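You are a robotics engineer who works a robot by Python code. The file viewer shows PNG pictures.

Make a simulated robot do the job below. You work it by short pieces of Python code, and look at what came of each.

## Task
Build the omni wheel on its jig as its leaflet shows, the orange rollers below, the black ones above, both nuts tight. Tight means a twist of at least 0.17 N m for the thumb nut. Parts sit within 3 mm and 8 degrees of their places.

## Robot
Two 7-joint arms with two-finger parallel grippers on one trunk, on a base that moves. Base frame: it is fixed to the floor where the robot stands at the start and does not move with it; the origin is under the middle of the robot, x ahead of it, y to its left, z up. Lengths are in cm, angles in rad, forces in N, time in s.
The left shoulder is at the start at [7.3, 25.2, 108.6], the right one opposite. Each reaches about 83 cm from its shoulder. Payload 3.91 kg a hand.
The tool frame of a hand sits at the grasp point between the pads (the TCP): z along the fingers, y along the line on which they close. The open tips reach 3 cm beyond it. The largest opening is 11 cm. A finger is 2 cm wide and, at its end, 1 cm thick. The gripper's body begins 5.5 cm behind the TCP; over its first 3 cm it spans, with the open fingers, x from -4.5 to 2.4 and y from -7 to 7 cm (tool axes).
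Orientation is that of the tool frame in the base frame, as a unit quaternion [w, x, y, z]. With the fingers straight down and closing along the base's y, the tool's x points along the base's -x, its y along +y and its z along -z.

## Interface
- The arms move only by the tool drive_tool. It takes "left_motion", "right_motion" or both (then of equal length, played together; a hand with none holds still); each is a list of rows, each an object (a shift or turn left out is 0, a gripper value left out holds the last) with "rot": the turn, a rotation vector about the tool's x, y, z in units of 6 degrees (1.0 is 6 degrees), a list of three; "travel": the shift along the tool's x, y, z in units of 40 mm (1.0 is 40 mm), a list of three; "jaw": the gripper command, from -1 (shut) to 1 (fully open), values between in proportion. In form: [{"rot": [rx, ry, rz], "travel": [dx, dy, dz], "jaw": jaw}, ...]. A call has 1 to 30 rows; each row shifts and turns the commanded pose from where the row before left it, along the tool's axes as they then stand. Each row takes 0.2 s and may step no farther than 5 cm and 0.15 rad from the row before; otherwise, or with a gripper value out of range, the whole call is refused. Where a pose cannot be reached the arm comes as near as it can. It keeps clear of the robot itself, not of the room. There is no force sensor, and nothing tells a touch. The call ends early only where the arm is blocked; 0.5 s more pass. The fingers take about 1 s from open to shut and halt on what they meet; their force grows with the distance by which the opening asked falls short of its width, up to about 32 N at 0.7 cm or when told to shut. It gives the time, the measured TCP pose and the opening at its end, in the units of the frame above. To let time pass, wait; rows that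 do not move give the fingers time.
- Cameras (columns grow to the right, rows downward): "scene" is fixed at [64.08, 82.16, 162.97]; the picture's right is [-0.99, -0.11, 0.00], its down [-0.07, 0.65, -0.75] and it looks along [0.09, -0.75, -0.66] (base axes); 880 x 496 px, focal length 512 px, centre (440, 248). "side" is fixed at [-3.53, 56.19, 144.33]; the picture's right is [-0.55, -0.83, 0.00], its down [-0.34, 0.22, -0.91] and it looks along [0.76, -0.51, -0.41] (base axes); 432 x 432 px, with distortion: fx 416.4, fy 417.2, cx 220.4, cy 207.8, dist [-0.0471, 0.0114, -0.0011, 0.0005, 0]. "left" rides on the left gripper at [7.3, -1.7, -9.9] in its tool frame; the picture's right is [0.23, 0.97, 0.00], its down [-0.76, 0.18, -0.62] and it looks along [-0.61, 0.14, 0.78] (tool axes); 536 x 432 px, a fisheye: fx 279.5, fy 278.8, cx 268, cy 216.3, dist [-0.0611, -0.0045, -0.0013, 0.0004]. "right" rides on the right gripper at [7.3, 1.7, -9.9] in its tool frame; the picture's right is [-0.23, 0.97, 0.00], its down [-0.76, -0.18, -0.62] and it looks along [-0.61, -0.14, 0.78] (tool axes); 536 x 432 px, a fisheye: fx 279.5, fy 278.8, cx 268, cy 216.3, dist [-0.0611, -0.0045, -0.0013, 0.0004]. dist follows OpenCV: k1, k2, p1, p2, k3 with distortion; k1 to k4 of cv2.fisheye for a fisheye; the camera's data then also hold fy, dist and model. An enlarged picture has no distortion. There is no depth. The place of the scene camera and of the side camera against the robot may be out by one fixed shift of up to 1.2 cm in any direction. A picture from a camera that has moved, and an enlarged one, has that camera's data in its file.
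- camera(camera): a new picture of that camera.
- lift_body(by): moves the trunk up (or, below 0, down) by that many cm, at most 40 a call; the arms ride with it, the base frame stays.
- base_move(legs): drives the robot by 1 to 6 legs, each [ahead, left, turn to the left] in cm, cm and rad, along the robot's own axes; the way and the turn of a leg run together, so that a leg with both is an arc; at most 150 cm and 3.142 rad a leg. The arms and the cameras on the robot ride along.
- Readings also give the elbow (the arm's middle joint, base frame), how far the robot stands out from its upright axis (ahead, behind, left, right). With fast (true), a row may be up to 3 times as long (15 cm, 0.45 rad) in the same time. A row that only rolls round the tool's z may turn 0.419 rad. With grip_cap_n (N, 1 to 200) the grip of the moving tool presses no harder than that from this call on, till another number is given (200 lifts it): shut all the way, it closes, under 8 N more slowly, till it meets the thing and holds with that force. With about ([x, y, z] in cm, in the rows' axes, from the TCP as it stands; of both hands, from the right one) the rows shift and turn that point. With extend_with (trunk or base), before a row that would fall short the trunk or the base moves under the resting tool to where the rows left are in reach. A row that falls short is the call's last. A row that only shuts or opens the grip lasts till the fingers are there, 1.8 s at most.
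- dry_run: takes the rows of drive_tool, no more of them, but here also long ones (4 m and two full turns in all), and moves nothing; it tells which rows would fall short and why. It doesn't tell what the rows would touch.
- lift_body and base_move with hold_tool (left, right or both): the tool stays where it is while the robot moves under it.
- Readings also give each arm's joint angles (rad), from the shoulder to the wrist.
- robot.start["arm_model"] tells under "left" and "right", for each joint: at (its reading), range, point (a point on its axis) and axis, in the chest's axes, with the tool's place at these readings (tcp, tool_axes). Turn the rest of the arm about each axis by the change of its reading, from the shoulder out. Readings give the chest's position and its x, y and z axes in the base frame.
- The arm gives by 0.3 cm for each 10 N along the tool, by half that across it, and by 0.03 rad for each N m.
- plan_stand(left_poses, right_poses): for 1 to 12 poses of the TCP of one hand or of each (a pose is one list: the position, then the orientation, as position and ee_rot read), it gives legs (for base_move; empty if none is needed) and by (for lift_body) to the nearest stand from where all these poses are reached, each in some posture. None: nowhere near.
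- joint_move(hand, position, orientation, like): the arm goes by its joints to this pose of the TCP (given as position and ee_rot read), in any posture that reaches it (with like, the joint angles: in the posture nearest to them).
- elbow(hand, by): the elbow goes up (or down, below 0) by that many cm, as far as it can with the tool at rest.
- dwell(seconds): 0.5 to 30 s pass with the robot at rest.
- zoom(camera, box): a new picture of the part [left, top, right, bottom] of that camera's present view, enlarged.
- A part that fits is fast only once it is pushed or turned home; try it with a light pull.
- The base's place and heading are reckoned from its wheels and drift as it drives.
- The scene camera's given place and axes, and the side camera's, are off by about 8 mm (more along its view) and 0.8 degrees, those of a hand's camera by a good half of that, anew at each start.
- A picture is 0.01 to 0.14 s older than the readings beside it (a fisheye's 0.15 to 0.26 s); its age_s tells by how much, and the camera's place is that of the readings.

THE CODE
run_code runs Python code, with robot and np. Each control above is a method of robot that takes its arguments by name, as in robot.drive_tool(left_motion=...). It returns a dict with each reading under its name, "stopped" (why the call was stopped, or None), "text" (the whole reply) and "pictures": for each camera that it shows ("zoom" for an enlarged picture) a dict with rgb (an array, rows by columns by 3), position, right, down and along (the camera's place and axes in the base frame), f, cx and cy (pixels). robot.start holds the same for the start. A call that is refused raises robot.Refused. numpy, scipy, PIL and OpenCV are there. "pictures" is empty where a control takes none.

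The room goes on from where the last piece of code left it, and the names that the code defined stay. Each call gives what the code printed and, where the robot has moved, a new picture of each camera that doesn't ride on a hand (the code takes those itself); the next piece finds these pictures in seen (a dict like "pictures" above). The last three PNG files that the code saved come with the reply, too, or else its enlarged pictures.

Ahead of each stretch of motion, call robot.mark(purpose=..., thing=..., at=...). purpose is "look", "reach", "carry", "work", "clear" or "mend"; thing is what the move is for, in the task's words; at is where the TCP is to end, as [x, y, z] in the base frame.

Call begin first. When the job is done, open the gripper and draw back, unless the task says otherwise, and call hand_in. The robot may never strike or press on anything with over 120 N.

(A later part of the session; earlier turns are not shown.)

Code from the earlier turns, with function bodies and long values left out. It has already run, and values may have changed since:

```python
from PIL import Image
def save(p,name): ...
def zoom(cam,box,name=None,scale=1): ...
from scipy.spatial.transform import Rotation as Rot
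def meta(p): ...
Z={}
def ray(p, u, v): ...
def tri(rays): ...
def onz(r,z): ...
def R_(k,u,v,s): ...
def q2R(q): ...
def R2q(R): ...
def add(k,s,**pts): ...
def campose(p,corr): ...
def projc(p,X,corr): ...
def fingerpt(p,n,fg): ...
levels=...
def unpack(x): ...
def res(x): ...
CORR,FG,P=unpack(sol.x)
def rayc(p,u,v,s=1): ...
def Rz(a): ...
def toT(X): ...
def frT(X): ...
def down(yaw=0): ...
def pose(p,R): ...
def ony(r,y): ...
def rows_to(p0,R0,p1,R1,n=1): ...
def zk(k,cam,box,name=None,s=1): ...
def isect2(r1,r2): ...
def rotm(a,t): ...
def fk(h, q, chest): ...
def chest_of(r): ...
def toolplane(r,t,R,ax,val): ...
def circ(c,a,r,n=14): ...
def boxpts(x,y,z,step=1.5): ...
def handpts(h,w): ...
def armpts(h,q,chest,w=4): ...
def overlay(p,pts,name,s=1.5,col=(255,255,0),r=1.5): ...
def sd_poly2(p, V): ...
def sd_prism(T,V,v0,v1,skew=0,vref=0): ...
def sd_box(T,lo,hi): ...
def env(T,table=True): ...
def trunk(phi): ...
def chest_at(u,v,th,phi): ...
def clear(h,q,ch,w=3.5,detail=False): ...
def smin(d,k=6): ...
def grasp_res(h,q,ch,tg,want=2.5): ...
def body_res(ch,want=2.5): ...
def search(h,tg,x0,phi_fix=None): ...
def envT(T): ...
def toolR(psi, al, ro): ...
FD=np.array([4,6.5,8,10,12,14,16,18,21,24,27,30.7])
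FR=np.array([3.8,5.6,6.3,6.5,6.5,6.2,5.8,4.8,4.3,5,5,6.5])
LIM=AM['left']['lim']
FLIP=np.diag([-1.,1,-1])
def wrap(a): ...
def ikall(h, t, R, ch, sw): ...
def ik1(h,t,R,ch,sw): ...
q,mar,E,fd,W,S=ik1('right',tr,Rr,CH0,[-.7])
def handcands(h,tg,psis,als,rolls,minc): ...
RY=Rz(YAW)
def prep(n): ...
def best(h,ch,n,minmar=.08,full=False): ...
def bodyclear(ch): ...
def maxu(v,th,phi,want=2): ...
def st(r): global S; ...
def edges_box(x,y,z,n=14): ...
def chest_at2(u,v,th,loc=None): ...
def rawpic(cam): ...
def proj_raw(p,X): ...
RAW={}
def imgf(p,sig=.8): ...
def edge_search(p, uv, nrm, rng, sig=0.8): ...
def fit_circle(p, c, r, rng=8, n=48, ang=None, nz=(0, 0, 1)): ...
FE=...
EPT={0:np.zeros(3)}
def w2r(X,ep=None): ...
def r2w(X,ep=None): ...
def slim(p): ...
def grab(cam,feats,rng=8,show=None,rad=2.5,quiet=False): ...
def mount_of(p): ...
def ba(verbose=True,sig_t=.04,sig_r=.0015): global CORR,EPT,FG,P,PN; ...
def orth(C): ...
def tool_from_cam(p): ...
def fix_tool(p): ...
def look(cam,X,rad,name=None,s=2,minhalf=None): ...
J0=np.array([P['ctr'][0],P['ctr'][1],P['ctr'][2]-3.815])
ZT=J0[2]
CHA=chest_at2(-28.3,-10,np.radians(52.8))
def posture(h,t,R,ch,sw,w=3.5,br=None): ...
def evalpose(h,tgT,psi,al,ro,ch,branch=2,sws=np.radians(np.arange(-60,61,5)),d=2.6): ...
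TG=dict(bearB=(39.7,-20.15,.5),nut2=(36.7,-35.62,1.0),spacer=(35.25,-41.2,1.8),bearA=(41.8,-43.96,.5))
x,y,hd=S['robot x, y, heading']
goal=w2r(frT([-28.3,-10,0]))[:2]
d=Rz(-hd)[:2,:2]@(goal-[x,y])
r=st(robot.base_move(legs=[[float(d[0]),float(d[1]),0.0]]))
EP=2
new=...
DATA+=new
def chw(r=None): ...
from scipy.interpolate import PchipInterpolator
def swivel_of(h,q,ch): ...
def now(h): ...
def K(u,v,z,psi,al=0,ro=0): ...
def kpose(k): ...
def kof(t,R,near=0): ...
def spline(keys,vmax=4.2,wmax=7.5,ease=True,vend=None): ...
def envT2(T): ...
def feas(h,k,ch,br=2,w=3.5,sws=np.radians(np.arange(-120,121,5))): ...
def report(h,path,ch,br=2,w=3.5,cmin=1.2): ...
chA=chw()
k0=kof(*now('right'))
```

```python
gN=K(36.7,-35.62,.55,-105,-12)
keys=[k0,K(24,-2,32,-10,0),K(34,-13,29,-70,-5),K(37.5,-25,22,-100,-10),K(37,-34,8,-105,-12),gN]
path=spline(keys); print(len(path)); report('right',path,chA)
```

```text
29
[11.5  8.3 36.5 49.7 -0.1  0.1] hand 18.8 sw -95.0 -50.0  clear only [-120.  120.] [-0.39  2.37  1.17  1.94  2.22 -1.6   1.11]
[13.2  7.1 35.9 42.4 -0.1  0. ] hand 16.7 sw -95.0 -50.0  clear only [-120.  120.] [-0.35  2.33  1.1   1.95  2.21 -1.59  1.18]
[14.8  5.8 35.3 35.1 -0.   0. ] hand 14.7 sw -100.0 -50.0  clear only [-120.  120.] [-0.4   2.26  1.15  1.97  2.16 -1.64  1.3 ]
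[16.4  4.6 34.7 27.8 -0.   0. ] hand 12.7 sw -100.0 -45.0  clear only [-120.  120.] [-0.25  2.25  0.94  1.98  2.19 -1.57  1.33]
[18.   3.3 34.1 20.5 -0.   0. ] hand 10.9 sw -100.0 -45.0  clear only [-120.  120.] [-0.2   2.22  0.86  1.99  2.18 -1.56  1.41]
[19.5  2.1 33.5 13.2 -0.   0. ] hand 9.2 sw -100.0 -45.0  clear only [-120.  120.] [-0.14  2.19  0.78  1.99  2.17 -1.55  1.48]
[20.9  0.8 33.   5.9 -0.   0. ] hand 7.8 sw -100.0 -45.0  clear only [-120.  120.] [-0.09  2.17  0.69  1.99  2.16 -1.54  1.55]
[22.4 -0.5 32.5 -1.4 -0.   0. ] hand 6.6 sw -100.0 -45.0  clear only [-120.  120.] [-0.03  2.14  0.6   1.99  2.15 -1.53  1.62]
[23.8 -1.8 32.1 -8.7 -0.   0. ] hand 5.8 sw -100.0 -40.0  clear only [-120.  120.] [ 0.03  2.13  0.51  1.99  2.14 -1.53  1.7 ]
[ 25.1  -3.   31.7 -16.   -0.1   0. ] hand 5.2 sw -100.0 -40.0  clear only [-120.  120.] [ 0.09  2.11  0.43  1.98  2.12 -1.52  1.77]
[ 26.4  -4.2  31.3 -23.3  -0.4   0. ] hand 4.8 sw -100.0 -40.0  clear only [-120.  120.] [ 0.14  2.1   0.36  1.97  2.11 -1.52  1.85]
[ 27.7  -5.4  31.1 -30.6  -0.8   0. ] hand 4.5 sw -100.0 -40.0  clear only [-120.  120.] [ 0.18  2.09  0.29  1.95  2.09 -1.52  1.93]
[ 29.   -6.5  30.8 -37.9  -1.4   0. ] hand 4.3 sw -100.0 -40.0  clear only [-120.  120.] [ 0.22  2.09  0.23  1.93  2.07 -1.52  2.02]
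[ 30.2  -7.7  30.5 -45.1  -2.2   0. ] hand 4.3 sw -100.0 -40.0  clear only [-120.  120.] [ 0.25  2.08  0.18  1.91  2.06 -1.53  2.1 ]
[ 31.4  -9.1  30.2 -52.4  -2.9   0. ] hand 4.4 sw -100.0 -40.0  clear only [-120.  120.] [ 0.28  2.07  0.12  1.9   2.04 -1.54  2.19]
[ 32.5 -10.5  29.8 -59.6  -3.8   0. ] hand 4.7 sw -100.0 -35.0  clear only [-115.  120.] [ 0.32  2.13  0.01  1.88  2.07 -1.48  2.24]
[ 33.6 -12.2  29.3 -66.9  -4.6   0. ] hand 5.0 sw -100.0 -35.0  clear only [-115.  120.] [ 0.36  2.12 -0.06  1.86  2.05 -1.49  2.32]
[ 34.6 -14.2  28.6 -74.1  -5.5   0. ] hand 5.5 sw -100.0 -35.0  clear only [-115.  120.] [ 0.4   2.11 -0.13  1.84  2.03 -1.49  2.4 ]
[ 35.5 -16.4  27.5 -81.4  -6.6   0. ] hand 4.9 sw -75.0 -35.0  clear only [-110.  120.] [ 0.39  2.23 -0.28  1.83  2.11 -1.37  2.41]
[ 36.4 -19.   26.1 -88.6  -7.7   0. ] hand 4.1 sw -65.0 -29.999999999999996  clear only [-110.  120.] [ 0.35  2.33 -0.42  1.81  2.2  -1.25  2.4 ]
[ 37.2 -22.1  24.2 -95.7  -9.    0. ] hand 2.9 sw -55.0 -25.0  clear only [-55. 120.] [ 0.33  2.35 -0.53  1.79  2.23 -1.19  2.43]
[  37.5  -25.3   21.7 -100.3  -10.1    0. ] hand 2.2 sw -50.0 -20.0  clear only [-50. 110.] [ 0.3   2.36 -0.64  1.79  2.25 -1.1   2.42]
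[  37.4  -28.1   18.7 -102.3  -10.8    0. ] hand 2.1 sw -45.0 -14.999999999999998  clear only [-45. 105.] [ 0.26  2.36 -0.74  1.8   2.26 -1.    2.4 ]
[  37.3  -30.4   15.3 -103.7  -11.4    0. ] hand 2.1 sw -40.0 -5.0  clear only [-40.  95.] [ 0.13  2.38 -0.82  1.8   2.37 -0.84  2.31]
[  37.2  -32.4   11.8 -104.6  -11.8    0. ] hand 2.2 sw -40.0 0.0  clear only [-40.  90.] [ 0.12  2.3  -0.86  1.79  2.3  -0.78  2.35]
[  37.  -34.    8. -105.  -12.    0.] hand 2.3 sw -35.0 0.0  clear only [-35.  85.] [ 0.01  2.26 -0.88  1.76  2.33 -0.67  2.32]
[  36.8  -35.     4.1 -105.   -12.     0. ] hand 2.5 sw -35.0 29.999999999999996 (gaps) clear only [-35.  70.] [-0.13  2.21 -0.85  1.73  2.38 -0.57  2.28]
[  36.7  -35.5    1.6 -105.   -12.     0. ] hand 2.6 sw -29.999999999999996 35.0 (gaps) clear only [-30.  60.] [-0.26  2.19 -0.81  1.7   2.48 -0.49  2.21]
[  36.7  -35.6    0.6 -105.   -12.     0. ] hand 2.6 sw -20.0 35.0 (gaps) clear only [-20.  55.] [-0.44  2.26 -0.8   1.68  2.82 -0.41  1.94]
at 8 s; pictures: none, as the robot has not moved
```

```python
CMD={}
def jawv(w): return float(np.clip(2*w/11-1,-1,1))
def mkrows(t,R,poses,ws=None):
    rows=[]
    for i,(tn,Rn) in enumerate(poses):
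        row=dict(travel=(R.T@(tn-t)/4).tolist(),rot=(np.degrees(Rot.from_matrix(R.T@Rn).as_rotvec())/6).tolist())
        if ws is not None and ws[i] is not None: row['jaw']=jawv(ws[i])
        rows.append(row); t,R=tn,Rn
    return rows
def brief(h):
    ch=chw(); q=np.array(S[h+'_joint angles']); t,R=now(h)
    s=f"t={S['clock']} stopped={S['stopped']} k={kof(t,R,KC[h][3] if h in KC else 0).round(2)} w={S[h+'_width']} sw={np.degrees(swivel_of(h,q,ch)):.0f} q={q.round(2)} chest={np.round(S['chest position'],1)}"
    if h in CMD: s+=f" err={((t-CMD[h][0])@RY).round(2)} {np.degrees(Rot.from_matrix(R@CMD[h][1].T).as_rotvec()@RY).round(2)}"
    print(s)
KC={}
def drive(h,path,ws=None,dry=False,quiet=False,**kw):
    t,R=CMD[h] if h in CMD else now(h)
    poses=[kpose(k) for k in path]
    if ws is not None and np.isscalar(ws): ws=[ws]*len(path)
    rows=mkrows(t,R,poses,ws)
    if dry: 
        r=robot.dry_run(**{h+'_motion':rows}); print(r['text']); return r
    for i in range(0,len(rows),30):
        r=st(robot.drive_tool(**{h+'_motion':rows[i:i+30]},**kw))
        if r['stopped'] or 'short' in r['text'] or 'block' in r['text']:
            print(r['text']); CMD.pop(h,None); KC[h]=kof(*now(h),path[-1][3]); brief(h); raise RuntimeError('stopped')
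    CMD[h]=poses[-1]; KC[h]=np.array(path[-1])
    if not quiet: brief(h)
    return r
keys=[k0,K(24,-2,32,-10,0),K(34.5,-14,29,-73,-5)]
path=spline(keys); print(len(path)); ws=list(np.linspace(11,4.2,len(path)))
drive('right',path,ws,dry=True)
robot.mark(purpose='reach',thing='thumb nut behind the leaflet',at=[107.9,-49.5,88.7])
q_before=np.array(S['right_joint angles']); r=drive('right',path,ws); print(r['text']); lastpath=path
```

```text
19
every row is in reach
t=12.2 stopped=None k=[ 34.44 -13.94  28.93 -73.08  -4.98  -0.07] w=4.2 sw=-78 q=[ 0.44  1.95 -0.01  1.85 -1.23  1.66 -0.69] chest=[ 41.5 -28.5 122.2] err=[-0.06  0.06 -0.07] [ 0.04 -0.06 -0.07]
clock: 12.2
left_position: [51.71, 26.35, 116.93]
left_ee_rot: [0.0, -0.493, 0.87, 0.0]
left_width: 10.99
left_joint angles: [1.874, 0.513, -1.129, 1.41, 1.501, -2.009, 0.885]
left_elbow: [24.4, 19.08, 122.91]
right_position: [103.43, -27.5, 117.13]
right_ee_rot: [0.037, 0.552, 0.833, -0.023]
right_width: 4.2
right_joint angles: [0.435, 1.948, -0.009, 1.847, -1.23, 1.663, -0.691]
right_elbow: [91.56, -54.84, 134.11]
right joints allow a turn about the tool's z of: [4.014, -2.269]
trunk travel left (down, up): [-47.1, 4.4]
robot x, y, heading: [40.78, -30.01, 1.028]
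stands out: [59.2, 28.0, 47.1, 63.3]
chest position: [41.53, -28.54, 122.22]
chest axes: [[0.4918, 0.8199, -0.2932], [-0.8575, 0.5144, 0.0], [0.1508, 0.2514, 0.9561]]
at 12 s; pictures: scene, side
```

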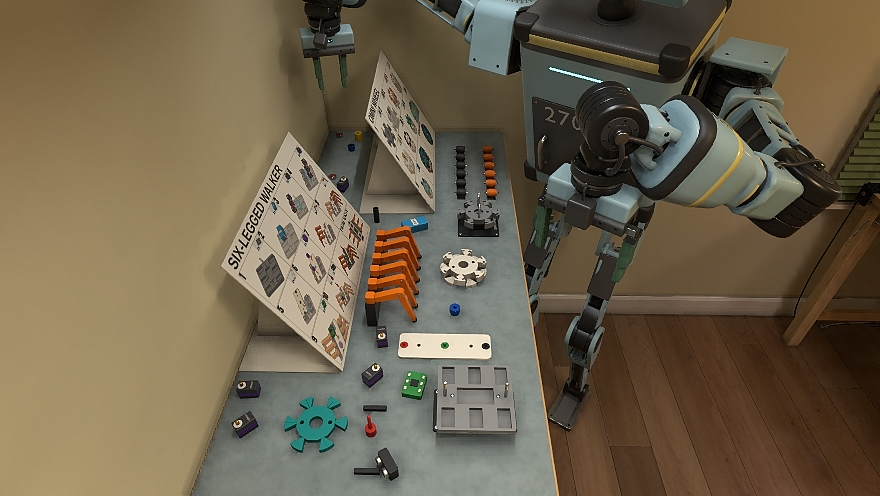

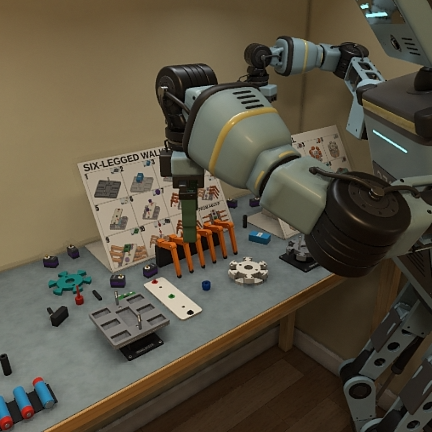

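```python
def jac(h,q,ch):
    Ps,As,t,R=fk(h,q,ch); return np.vstack([np.cross(As,t-Ps).T,As.T]),t,R
def simpath(h,q,path,ch,null=None,Wt=np.ones(7),sub=2):
    q=np.array(q,float); out=[]
    for k in path:
        tn,Rn=kpose(k)
        for it in range(6):
            J,t,R=jac(h,q,ch); e=np.r_[tn-t,Rot.from_matrix(Rn@R.T).as_rotvec()]; Jp=(J/Wt).T@np.linalg.inv((J/Wt)@J.T+1e-6*np.eye(6))
            q=q+Jp@e
            if null is not None and it<2: q=q+(np.eye(7)-Jp@J)@null(q)/2
        out.append(q.copy())
    return np.array(out)
mid=LIM.mean(1); half=(LIM[:,1]-LIM[:,0])/2
for nm,nl in [('minnorm',None)]+[(f'mid{g}',lambda q,g=g:g*(mid-q)) for g in(.005,.02,.05,.2)]+[(f'midn{g}',lambda q,g=g:g*(mid-q)/half**2) for g in(.02,.1,.5)]+[(f'start{g}',lambda q,g=g:g*(np.array(robot.start['right_joint angles'])-q)) for g in(.02,.2)]:
    Q=simpath('right',q_before,lastpath,chA,nl); print(nm,Q[-1].round(2),np.degrees([swivel_of('right',q,chA) for q in Q[::3]]).round(),np.degrees(swivel_of('right',Q[-1],chA)).round())
Image.fromarray(RAW['right'][1]['rgb']).resize((1072,864),Image.LANCZOS).save('a.png')
pts=np.array([frT([*TG[n][:2],h]) for n,h in(('nut2',1.63),('spacer',2.9),('bearA',.7),('bearB',.7))])
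p=look('right',w2r(pts[:3].mean(0)),9); overlay(p,w2r(pts),'b.png',2,r=2); Z['far1']=p
p=look('right',w2r(pts[3]),7); overlay(p,w2r(pts),'c.png',2,r=2); Z['far2']=p
```

```text
minnorm [ 0.38  2.2  -0.18  1.84 -1.04  1.41 -0.81] [-53. -56. -59. -62. -63. -61. -59.] -59.0
mid0.005 [ 0.37  2.23 -0.19  1.84 -1.01  1.39 -0.83] [-53. -56. -58. -61. -62. -59. -57.] -57.0
mid0.02 [ 0.36  2.28 -0.22  1.84 -0.97  1.35 -0.86] [-53. -55. -57. -59. -59. -56. -53.] -53.0
mid0.05 [ 0.35  2.31 -0.24  1.84 -0.94  1.32 -0.88] [-53. -54. -55. -56. -56. -53. -51.] -51.0
mid0.2 [ 0.35  2.29 -0.23  1.84 -0.96  1.33 -0.87] [-51. -50. -52. -55. -56. -54. -52.] -52.0
midn0.02 [ 0.38  2.2  -0.17  1.84 -1.04  1.42 -0.81] [-53. -56. -59. -62. -63. -61. -59.] -59.0
midn0.1 [ 0.39  2.17 -0.16  1.84 -1.06  1.45 -0.79] [-53. -56. -59. -62. -63. -62. -61.] -61.0
midn0.5 [ 0.41  2.08 -0.1   1.84 -1.13  1.53 -0.75] [-53. -55. -58. -62. -66. -68. -68.] -68.0
start0.02 [ 0.37  2.24 -0.2   1.84 -1.01  1.38 -0.83] [-53. -56. -59. -61. -62. -59. -56.] -56.0
start0.2 [ 0.31  2.4  -0.3   1.84 -0.85  1.24 -0.94] [-53. -55. -57. -59. -58. -51. -43.] -43.0
at 12 s; pictures: a.png, b.png, c.png
```

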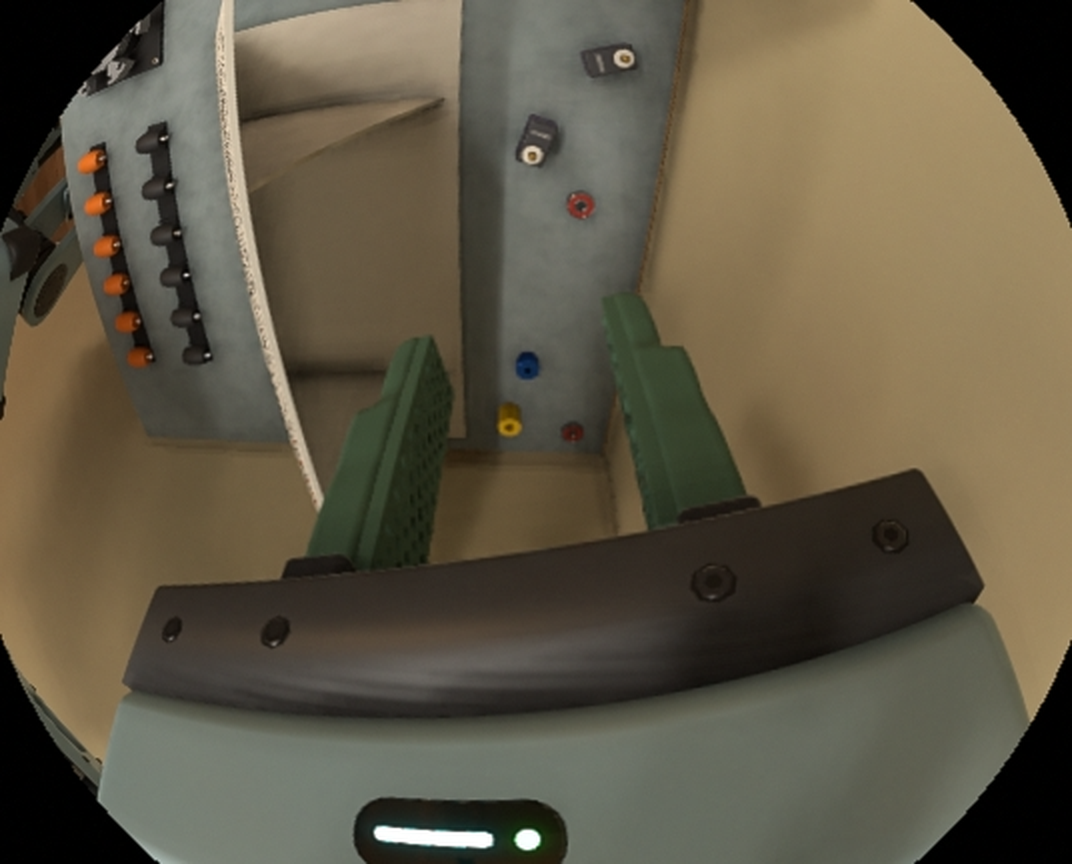

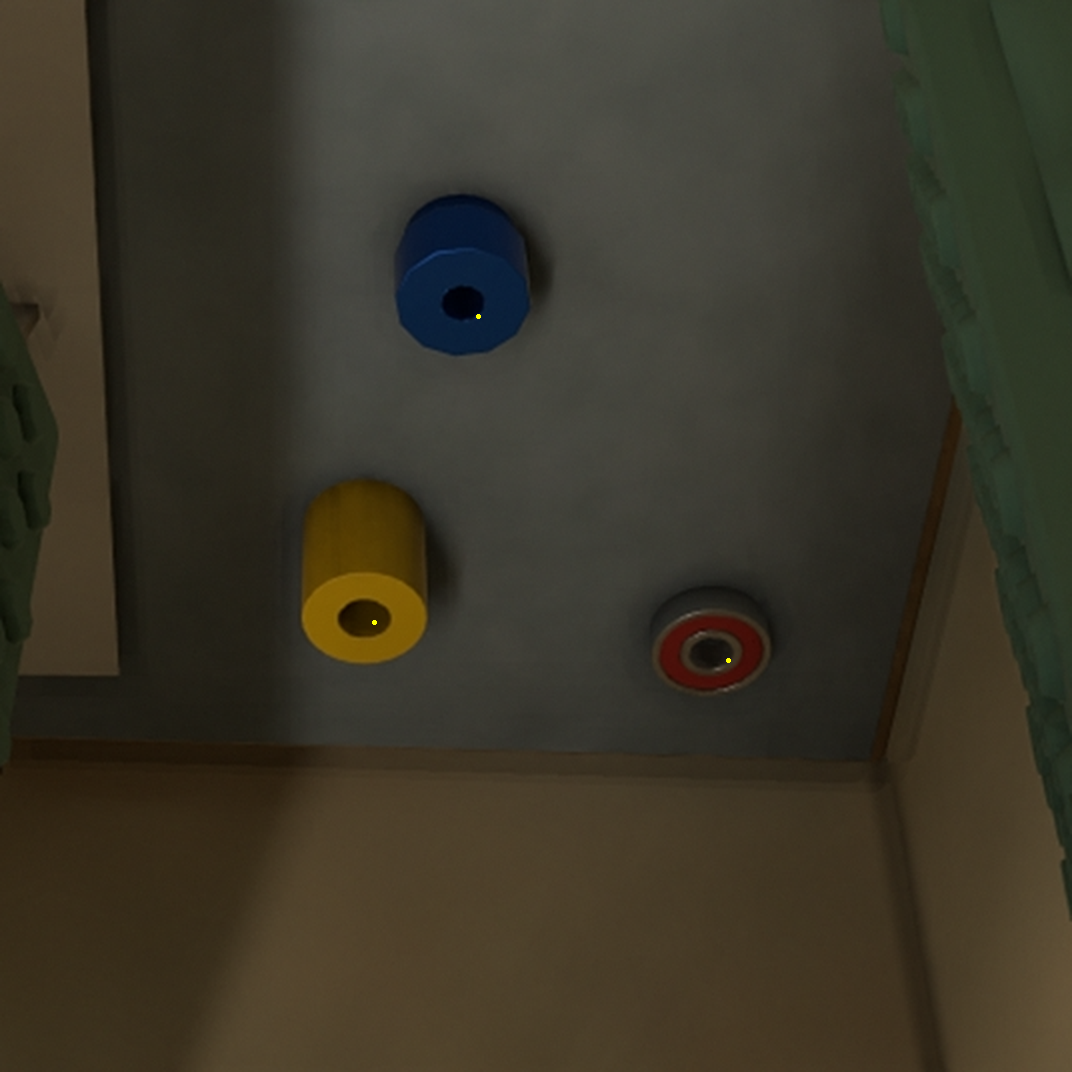

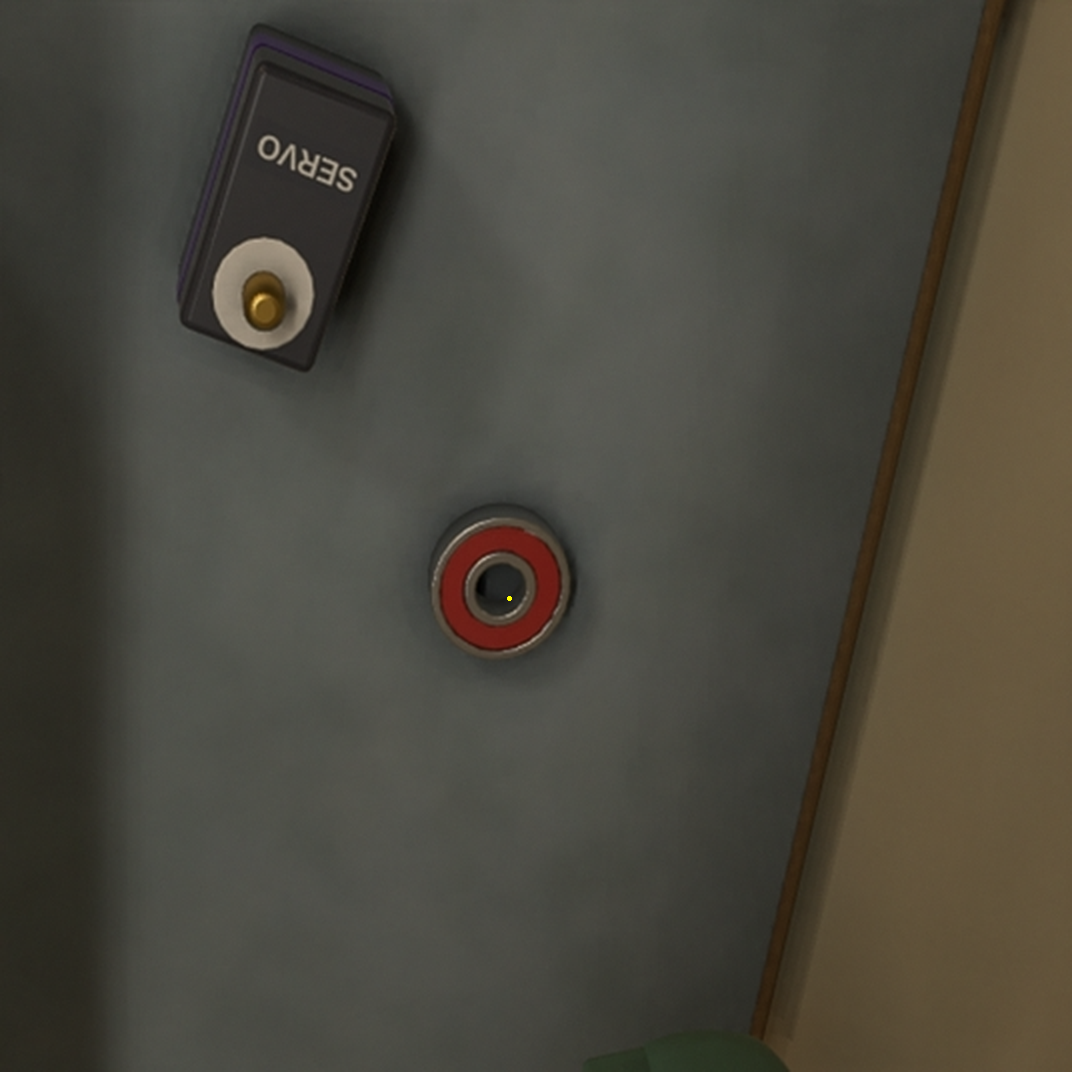

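```python
FE.update(nut2=.31,spacer=.46,bearA=.96,bearB=.96,nut1=.31)
init=dict(nut2=((463,302),(624,247),'far1'),spacer=((364,618),(687,134),'far1'),bearA=((711,651),(516,149),'far1'),bearB=((500,588),(454,526),'far2'))
for n,(a,b,k) in init.items():
    o,d=rayc(k,*a,2); o2=r2w(o); d2=r2w(o+d)-o2
    P[n],e=tri([(o2,d2),rayc('sc_far',*b,1.5)]); print(n,toT(P[n]),e)
    Z[k]['ep']=EP; Z['sc_far'].update(ep=0,clock=0.0,cam='scene')
    for p,X in((Z[k],w2r(P[n])),(Z['sc_far'],P[n])):
        uv,r_,e,g=fit_circle(p,X,FE[n],rng=4); print('  ',r_,e,g,uv-projc(p,X,CORR)); DATA.append((slim(p),n,uv[0],uv[1],.5))
levels.append(['bearA','bearB']); levels.append(['nut1','nut2'])
ba(False,sig_t=.09); print([(n,toT(P[n])) for n in init], EPT[2])
def qfor(h,k,sw,br=3):
    t,R=kpose(k); q,mar,*_=ik1(h,t,R,chw(),np.radians([sw])); return q[0,br]
def jpath(h,q0,q1,w=4.2,n=12,verbose=True):
    ch=chw(); out=[]
    for s in np.linspace(0,1,n+1):
        q=q0+(q1-q0)*s; a=armpts(h,q,ch,w); D=env(toT(np.vstack([a['body'],a['fore'],a['upper']]))); Dt=env(toT(a['tips']))
        m={k:min(v.min(),Dt[k].min()+(1.5 if k in('table','servo') else 0)) for k,v in D.items()}; kk=min(m,key=m.get); out.append(m[kk])
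        if verbose: print(round(s,2),kof(a['t'],a['R'],-50).round(1),kk,round(m[kk],1),'sw',round(np.degrees(swivel_of(h,q,ch))))
    return min(out)
def jmove(h,k,q):
    t,R=kpose(k); Rr_=Rz(EPT[EP][2])@R
    r=st(robot.joint_move(hand=h,position=[float(a) for a in w2r(t)],orientation=[float(a) for a in R2q(Rr_)],like=[float(a) for a in q]))
    CMD[h]=(t,R); KC[h]=np.array(k); brief(h); print('dq',(np.array(S[h+'_joint angles'])-q).round(3)); return r
k1=K(36.6,-20,25.5,-90,-8); q1=qfor('right',k1,-35); print(q1); jpath('right',np.array(S['right_joint angles']),q1,n=5)
```

```text
nut2 [ 36.502 -35.093   1.934] [0.08, 0.08]
   0.325234569228224 0.10670297322939487 1.882111611260974 [-2.715  1.065]
   0.3084060615615329 0.10952770782550797 2.1040477365942225 [-1.918  0.407]
spacer [ 35.164 -41.095   2.869] [0.09, 0.09]
   0.4365514561404223 0.07879711086512375 2.3332350913767215 [-2.42   1.187]
   0.4344628036886321 0.04912760684397528 2.980921293588306 [-1.993  1.095]
bearA [ 41.54  -43.421   1.   ] [0.13, 0.13]
   0.9398716581210558 0.23194653466250376 1.385886209173393 [-3.756  1.696]
   0.9949366134053862 0.33093322700085404 1.2539761959937095 [-1.716 -0.11 ]
bearB [ 39.586 -19.958   0.804] [0.06, 0.06]
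   0.9584698771463673 0.23477154704988373 1.9397681308388388 [-2.334  0.361]
   1.0563043266202865 0.3786331309644916 1.7546613034903356 [-1.711  0.223]
[('nut2', array([ 36.639, -35.452,   1.619])), ('spacer', array([ 35.322, -41.609,   2.456])), ('bearA', array([ 41.708, -43.92 ,   0.64 ])), ('bearB', array([ 39.682, -20.102,   0.638]))] [0.103 0.059 0.005]
[ 0.278  2.437 -0.508  1.814 -0.82   1.132 -0.827]
0.0 [ 34.3 -14.   29.  -73.   -5.    0. ] right 4.2 sw -78
0.2 [ 34.2 -14.5  27.6 -74.5  -5.6   2.1] leaf 4.6 sw -69
0.4 [ 34.4 -15.4  26.5 -77.2  -6.2   3.4] leaf 4.5 sw -60
0.6 [ 34.8 -16.7  25.7 -80.8  -6.8   3.6] back 4.8 sw -52
0.8 [ 35.5 -18.2  25.4 -85.1  -7.4   2.5] back 4.3 sw -43
1.0 [ 36.6 -20.   25.5 -90.   -8.   -0. ] back 3.9 sw -35
at 12 s; pictures: none, as the robot has not moved
```

```python
_env=env
def env(T,table=True):
    D=_env(T,table); D['servo']=np.minimum(D['servo'],sd_box(T,(39,-11.5,0),(44,-7.5,3.4))); return D
robot.mark(purpose='reach',thing='thumb nut behind the leaflet',at=[107.9,-49.5,88.7])
r=jmove('right',k1,q1); print(r['text'])
k2=K(36.7,-34.3,4.5,-105,-12)
for sw in(-10,0,10):
    q2=qfor('right',k2,sw); print(sw,q2,jpath('right',np.array(S['right_joint angles']),q2,n=8,verbose=(sw==0)))
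```

```text
t=13.9 stopped=None k=[ 36.54 -19.99  25.42 -89.99  -8.03   0.25] w=4.2 sw=-37 q=[ 0.3   2.42 -0.5   1.82 -0.84  1.16 -0.81] chest=[ 41.6 -28.5 122.2] err=[-0.04  0.01 -0.08] [-0.03  0.25 -0.02]
dq [ 0.019 -0.02   0.009  0.001 -0.023  0.023  0.017]
clock: 13.9
left_position: [51.73, 26.35, 116.96]
left_ee_rot: [0.0, -0.493, 0.87, 0.0]
left_width: 10.99
left_joint angles: [1.876, 0.511, -1.127, 1.41, 1.501, -2.011, 0.887]
left_elbow: [24.62, 19.56, 122.82]
right_position: [106.18, -33.18, 113.61]
right_ee_rot: [0.05, 0.668, 0.741, -0.048]
right_width: 4.2
right_joint angles: [0.297, 2.417, -0.499, 1.815, -0.843, 1.155, -0.81]
right_elbow: [85.44, -49.46, 145.28]
trunk travel left (down, up): [-47.1, 4.4]
robot x, y, heading: [40.79, -30.01, 1.028]
stands out: [59.2, 28.0, 47.1, 63.3]
chest position: [41.61, -28.5, 122.16]
chest axes: [[0.4916, 0.8194, -0.2948], [-0.8575, 0.5144, 0.0], [0.1517, 0.2528, 0.9555]]
-10 [-0.127  2.226 -0.846  1.748 -0.763  0.565 -0.848] 1.5940335074533536
0.0 [ 36.6 -20.   25.5 -90.   -8.    0.2] back 3.9 sw -37
0.12 [ 36.8 -20.5  22.3 -91.1  -7.1   2.1] back 3.2 sw -33
0.25 [ 36.9 -21.3  19.2 -92.6  -6.5   3.4] back 2.6 sw -29
0.38 [ 37.  -22.5  16.2 -94.4  -6.4   4.2] back 2.2 sw -25
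0.5 [ 37.  -24.1  13.4 -96.4  -6.6   4.5] back 2.0 sw -20
0.62 [ 37.  -26.   10.8 -98.5  -7.3   4.2] back 1.9 sw -16
0.75 [  37.   -28.4    8.4 -100.7   -8.5    3.3] back 2.0 sw -11
0.88 [  36.9  -31.2    6.3 -102.9  -10.     1.9] back 2.3 sw -5
1.0 [  36.7  -34.3    4.5 -105.   -12.    -0. ] back 2.6 sw 0
0 [-0.278  2.312 -0.848  1.748 -0.46   0.485 -1.075] 1.9319153768317392
10 [-0.416  2.396 -0.868  1.748 -0.088  0.447 -1.372] 2.3749592349401354
at 14 s; pictures: scene, side
```

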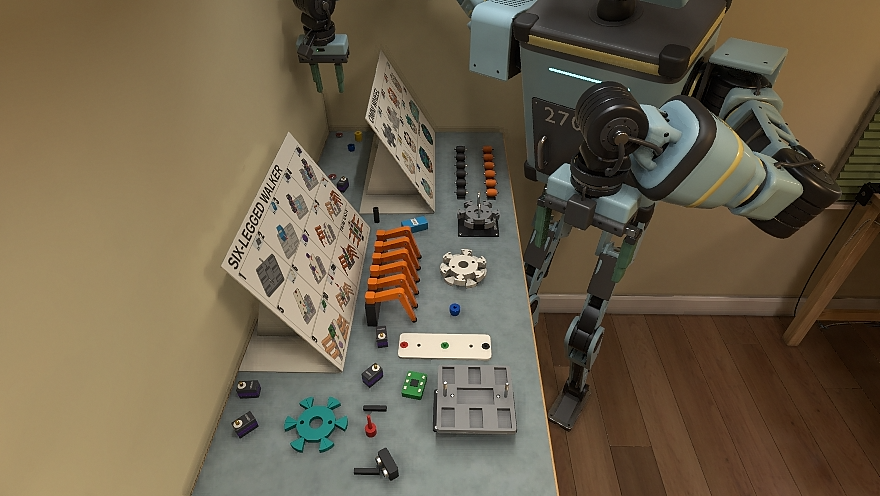

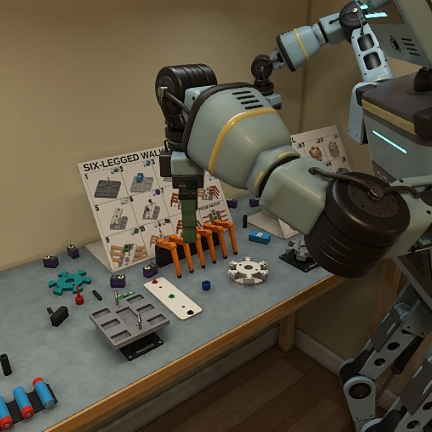

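```python
FE.update(spacer=.435)
new=grab('right',['nut2','spacer','bearA','bearB'],rng=10); DATA+=new
k2=K(36.65,-34.6,4.3,-105,-12); q2=qfor('right',k2,12); print(q2,jpath('right',np.array(S['right_joint angles']),q2,n=16,verbose=False))
robot.mark(purpose='reach',thing='thumb nut behind the leaflet',at=[107.9,-49.5,88.7])
r=jmove('right',k2,q2); print(clear('right',np.array(S['right_joint angles']),chw(),4.2,True))
new=grab('right',['nut2','spacer','bearA','bearB'],rng=14); DATA+=new
ba(False,sig_t=.09); print([(n,toT(P[n])) for n in init], EPT[2], CORR['right'])
p=look('right',w2r(P['nut2']),5); overlay(p,w2r(np.array([P[n] for n in init])),'a.png',2,r=2)
zk('t1','scene',[280,0,480,200],'b.png',1.5); zk('t2','side',[220,0,400,180],'c.png',2)
```

```text
right nut2 [ 7.6 -2.4] 0.334 0.15 1.8 True 1714
right spacer [ 8.7 -1.8] 0.447 0.13 2.1 True 1804
right bearA [-2.  -5.5] 0.973 1.04 0.0 False 1725
right bearB [ 3.8 -3.9] 0.963 0.15 2.4 True 1126
[-0.443  2.405 -0.876  1.746 -0.01   0.442 -1.441] 2.4534955639296214
t=16.1 stopped=None k=[  36.56  -34.63    4.19 -104.89  -12.2     0.01] w=4.2 sw=11 q=[-0.44  2.39 -0.86  1.74 -0.07  0.44 -1.39] chest=[ 41.4 -28.6 122.4] err=[-0.09 -0.02 -0.11] [-0.19  0.06  0.11]
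dq [-0.    -0.016  0.014 -0.004 -0.063 -0.002  0.055]
{'back': 2.8, 'leaf': 3.9}
right nut2 [  8.5 -10.1] 0.335 0.33 1.5 False 1658
right spacer [  9.8 -14. ] 0.447 0.11 1.6 True 1813
right bearA [ 5.8 -7.9] 0.943 0.17 1.9 True 1513
[('nut2', array([ 36.72 , -35.501,   1.551])), ('spacer', array([ 35.414, -41.742,   2.316])), ('bearA', array([ 41.795, -43.973,   0.598])), ('bearB', array([ 39.732, -20.099,   0.597]))] [0.106 0.065 0.006] [ 0.126 -0.019  0.491 -0.003  0.011  0.007]
at 16 s; pictures: scene, side, a.png, b.png, c.png
```

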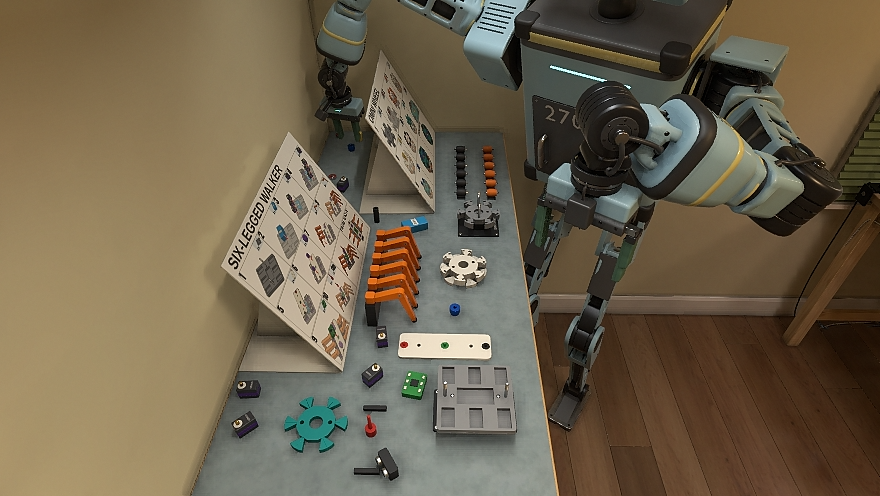

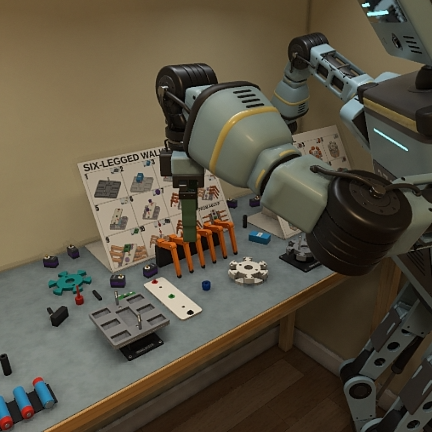

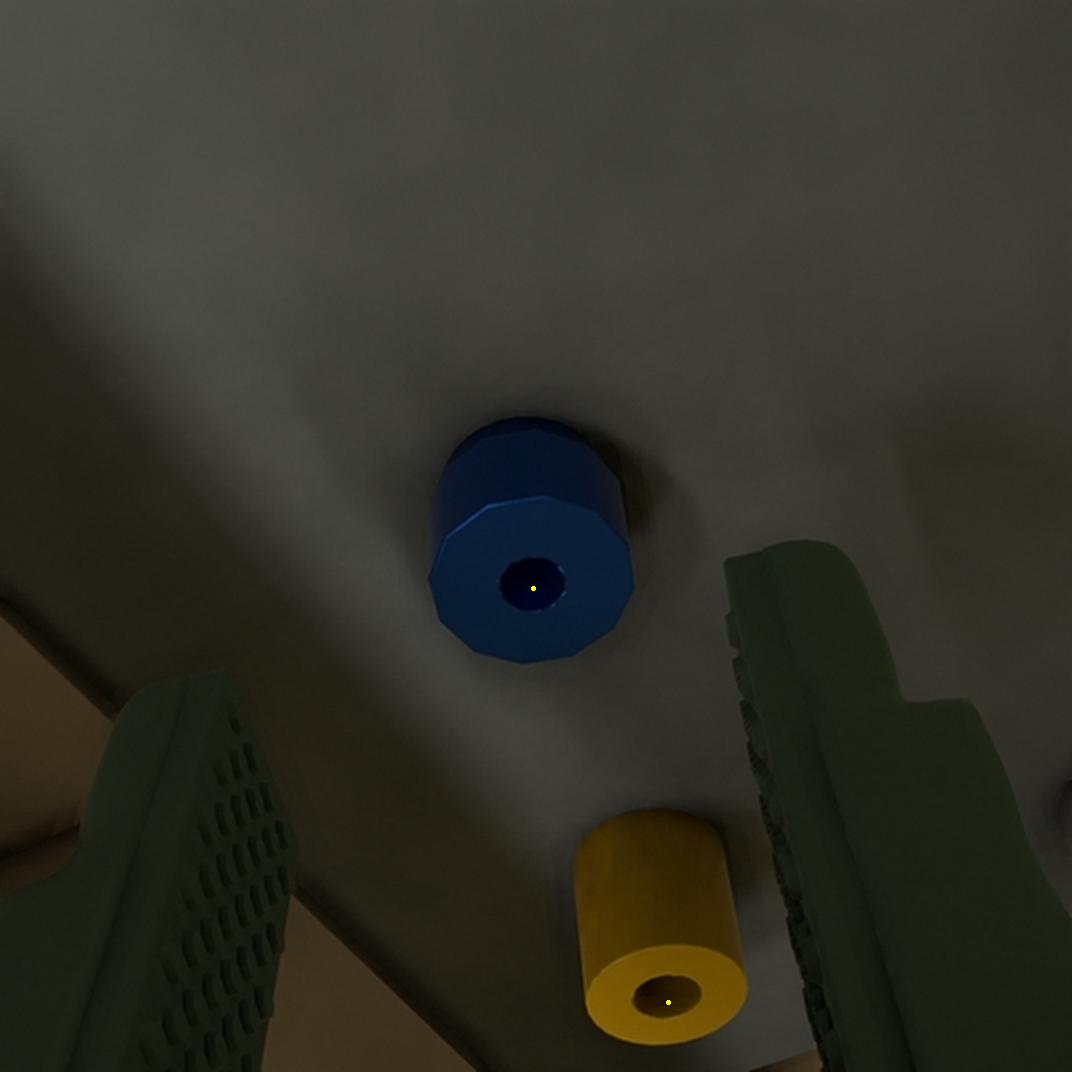

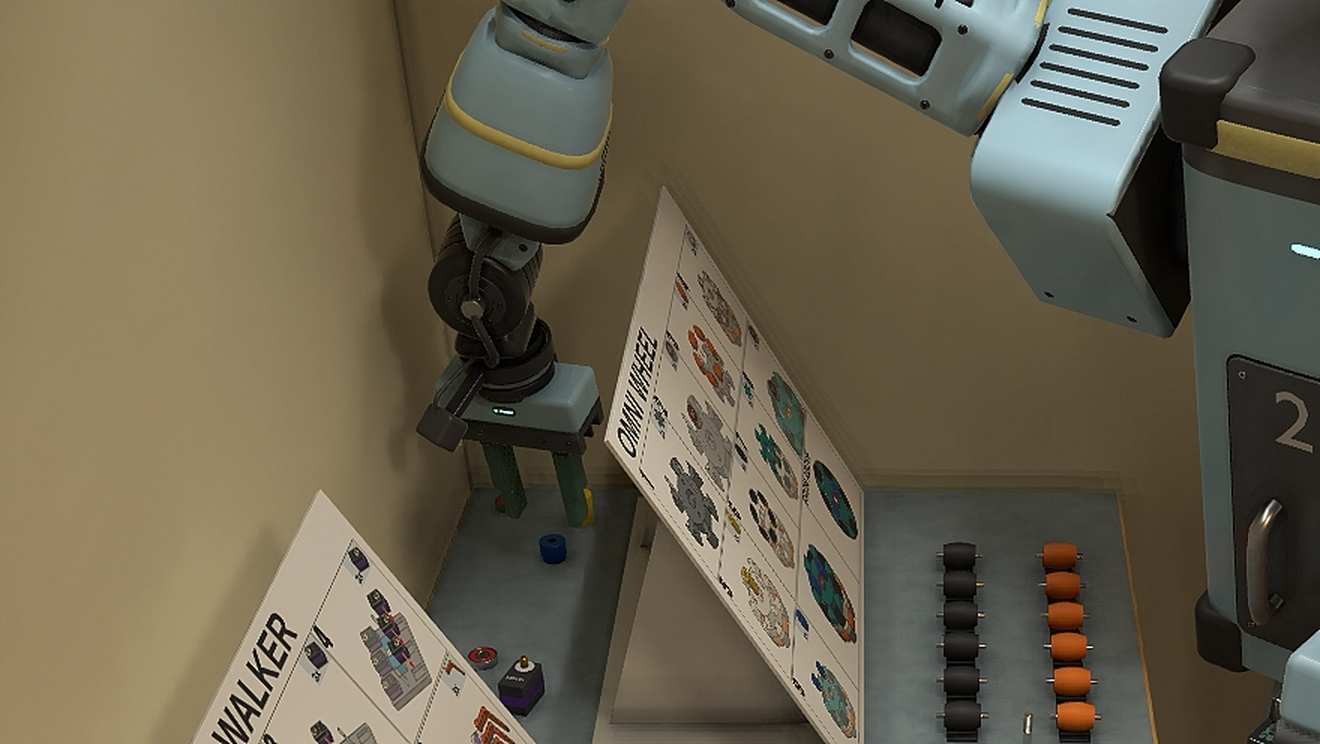

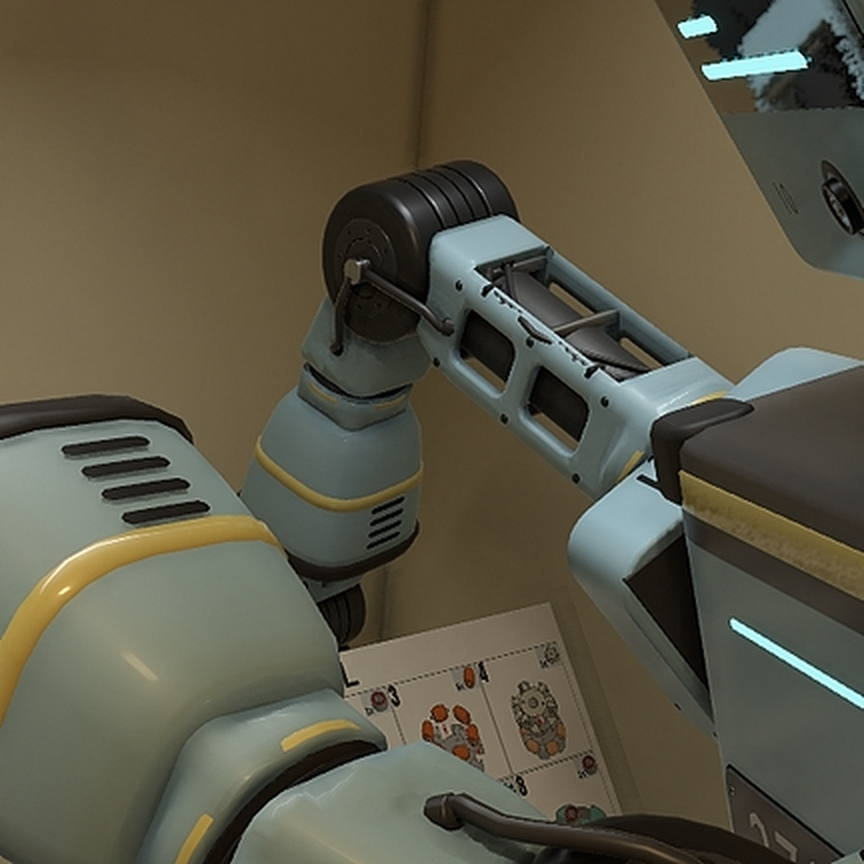

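```python
n2=toT(P['nut2']); gN=K(n2[0],n2[1],.62,-105,-12)
path=np.array([k2+(gN-k2)*s for s in(.45,.85,1)])
robot.mark(purpose='reach',thing='thumb nut behind the leaflet',at=[float(a) for a in w2r(kpose(gN)[0])])
r=drive('right',path,3.6); print(clear('right',np.array(S['right_joint angles']),chw(),3.6,True))
def tipc(h):
    p=RAW[h][1]; t,R=tool_from_cam(p); return t+R[:,2]*2.5
p=look('right',tipc('right'),4.5); overlay(p,w2r(np.array([P[n] for n in init])),'a.png',2,r=2)
```

```text
t=17.1 stopped=None k=[  36.72  -35.46    0.66 -104.85  -12.2     0.02] w=3.61 sw=11 q=[-0.53  2.31 -0.8   1.69 -0.09  0.39 -1.37] chest=[ 41.5 -28.6 122.4] err=[-0.    0.05  0.04] [-0.19  0.07  0.15]
{'back': 2.8, 'leaf': 2.2, 'table': 2.9}
at 17 s; pictures: scene, side, a.png
```

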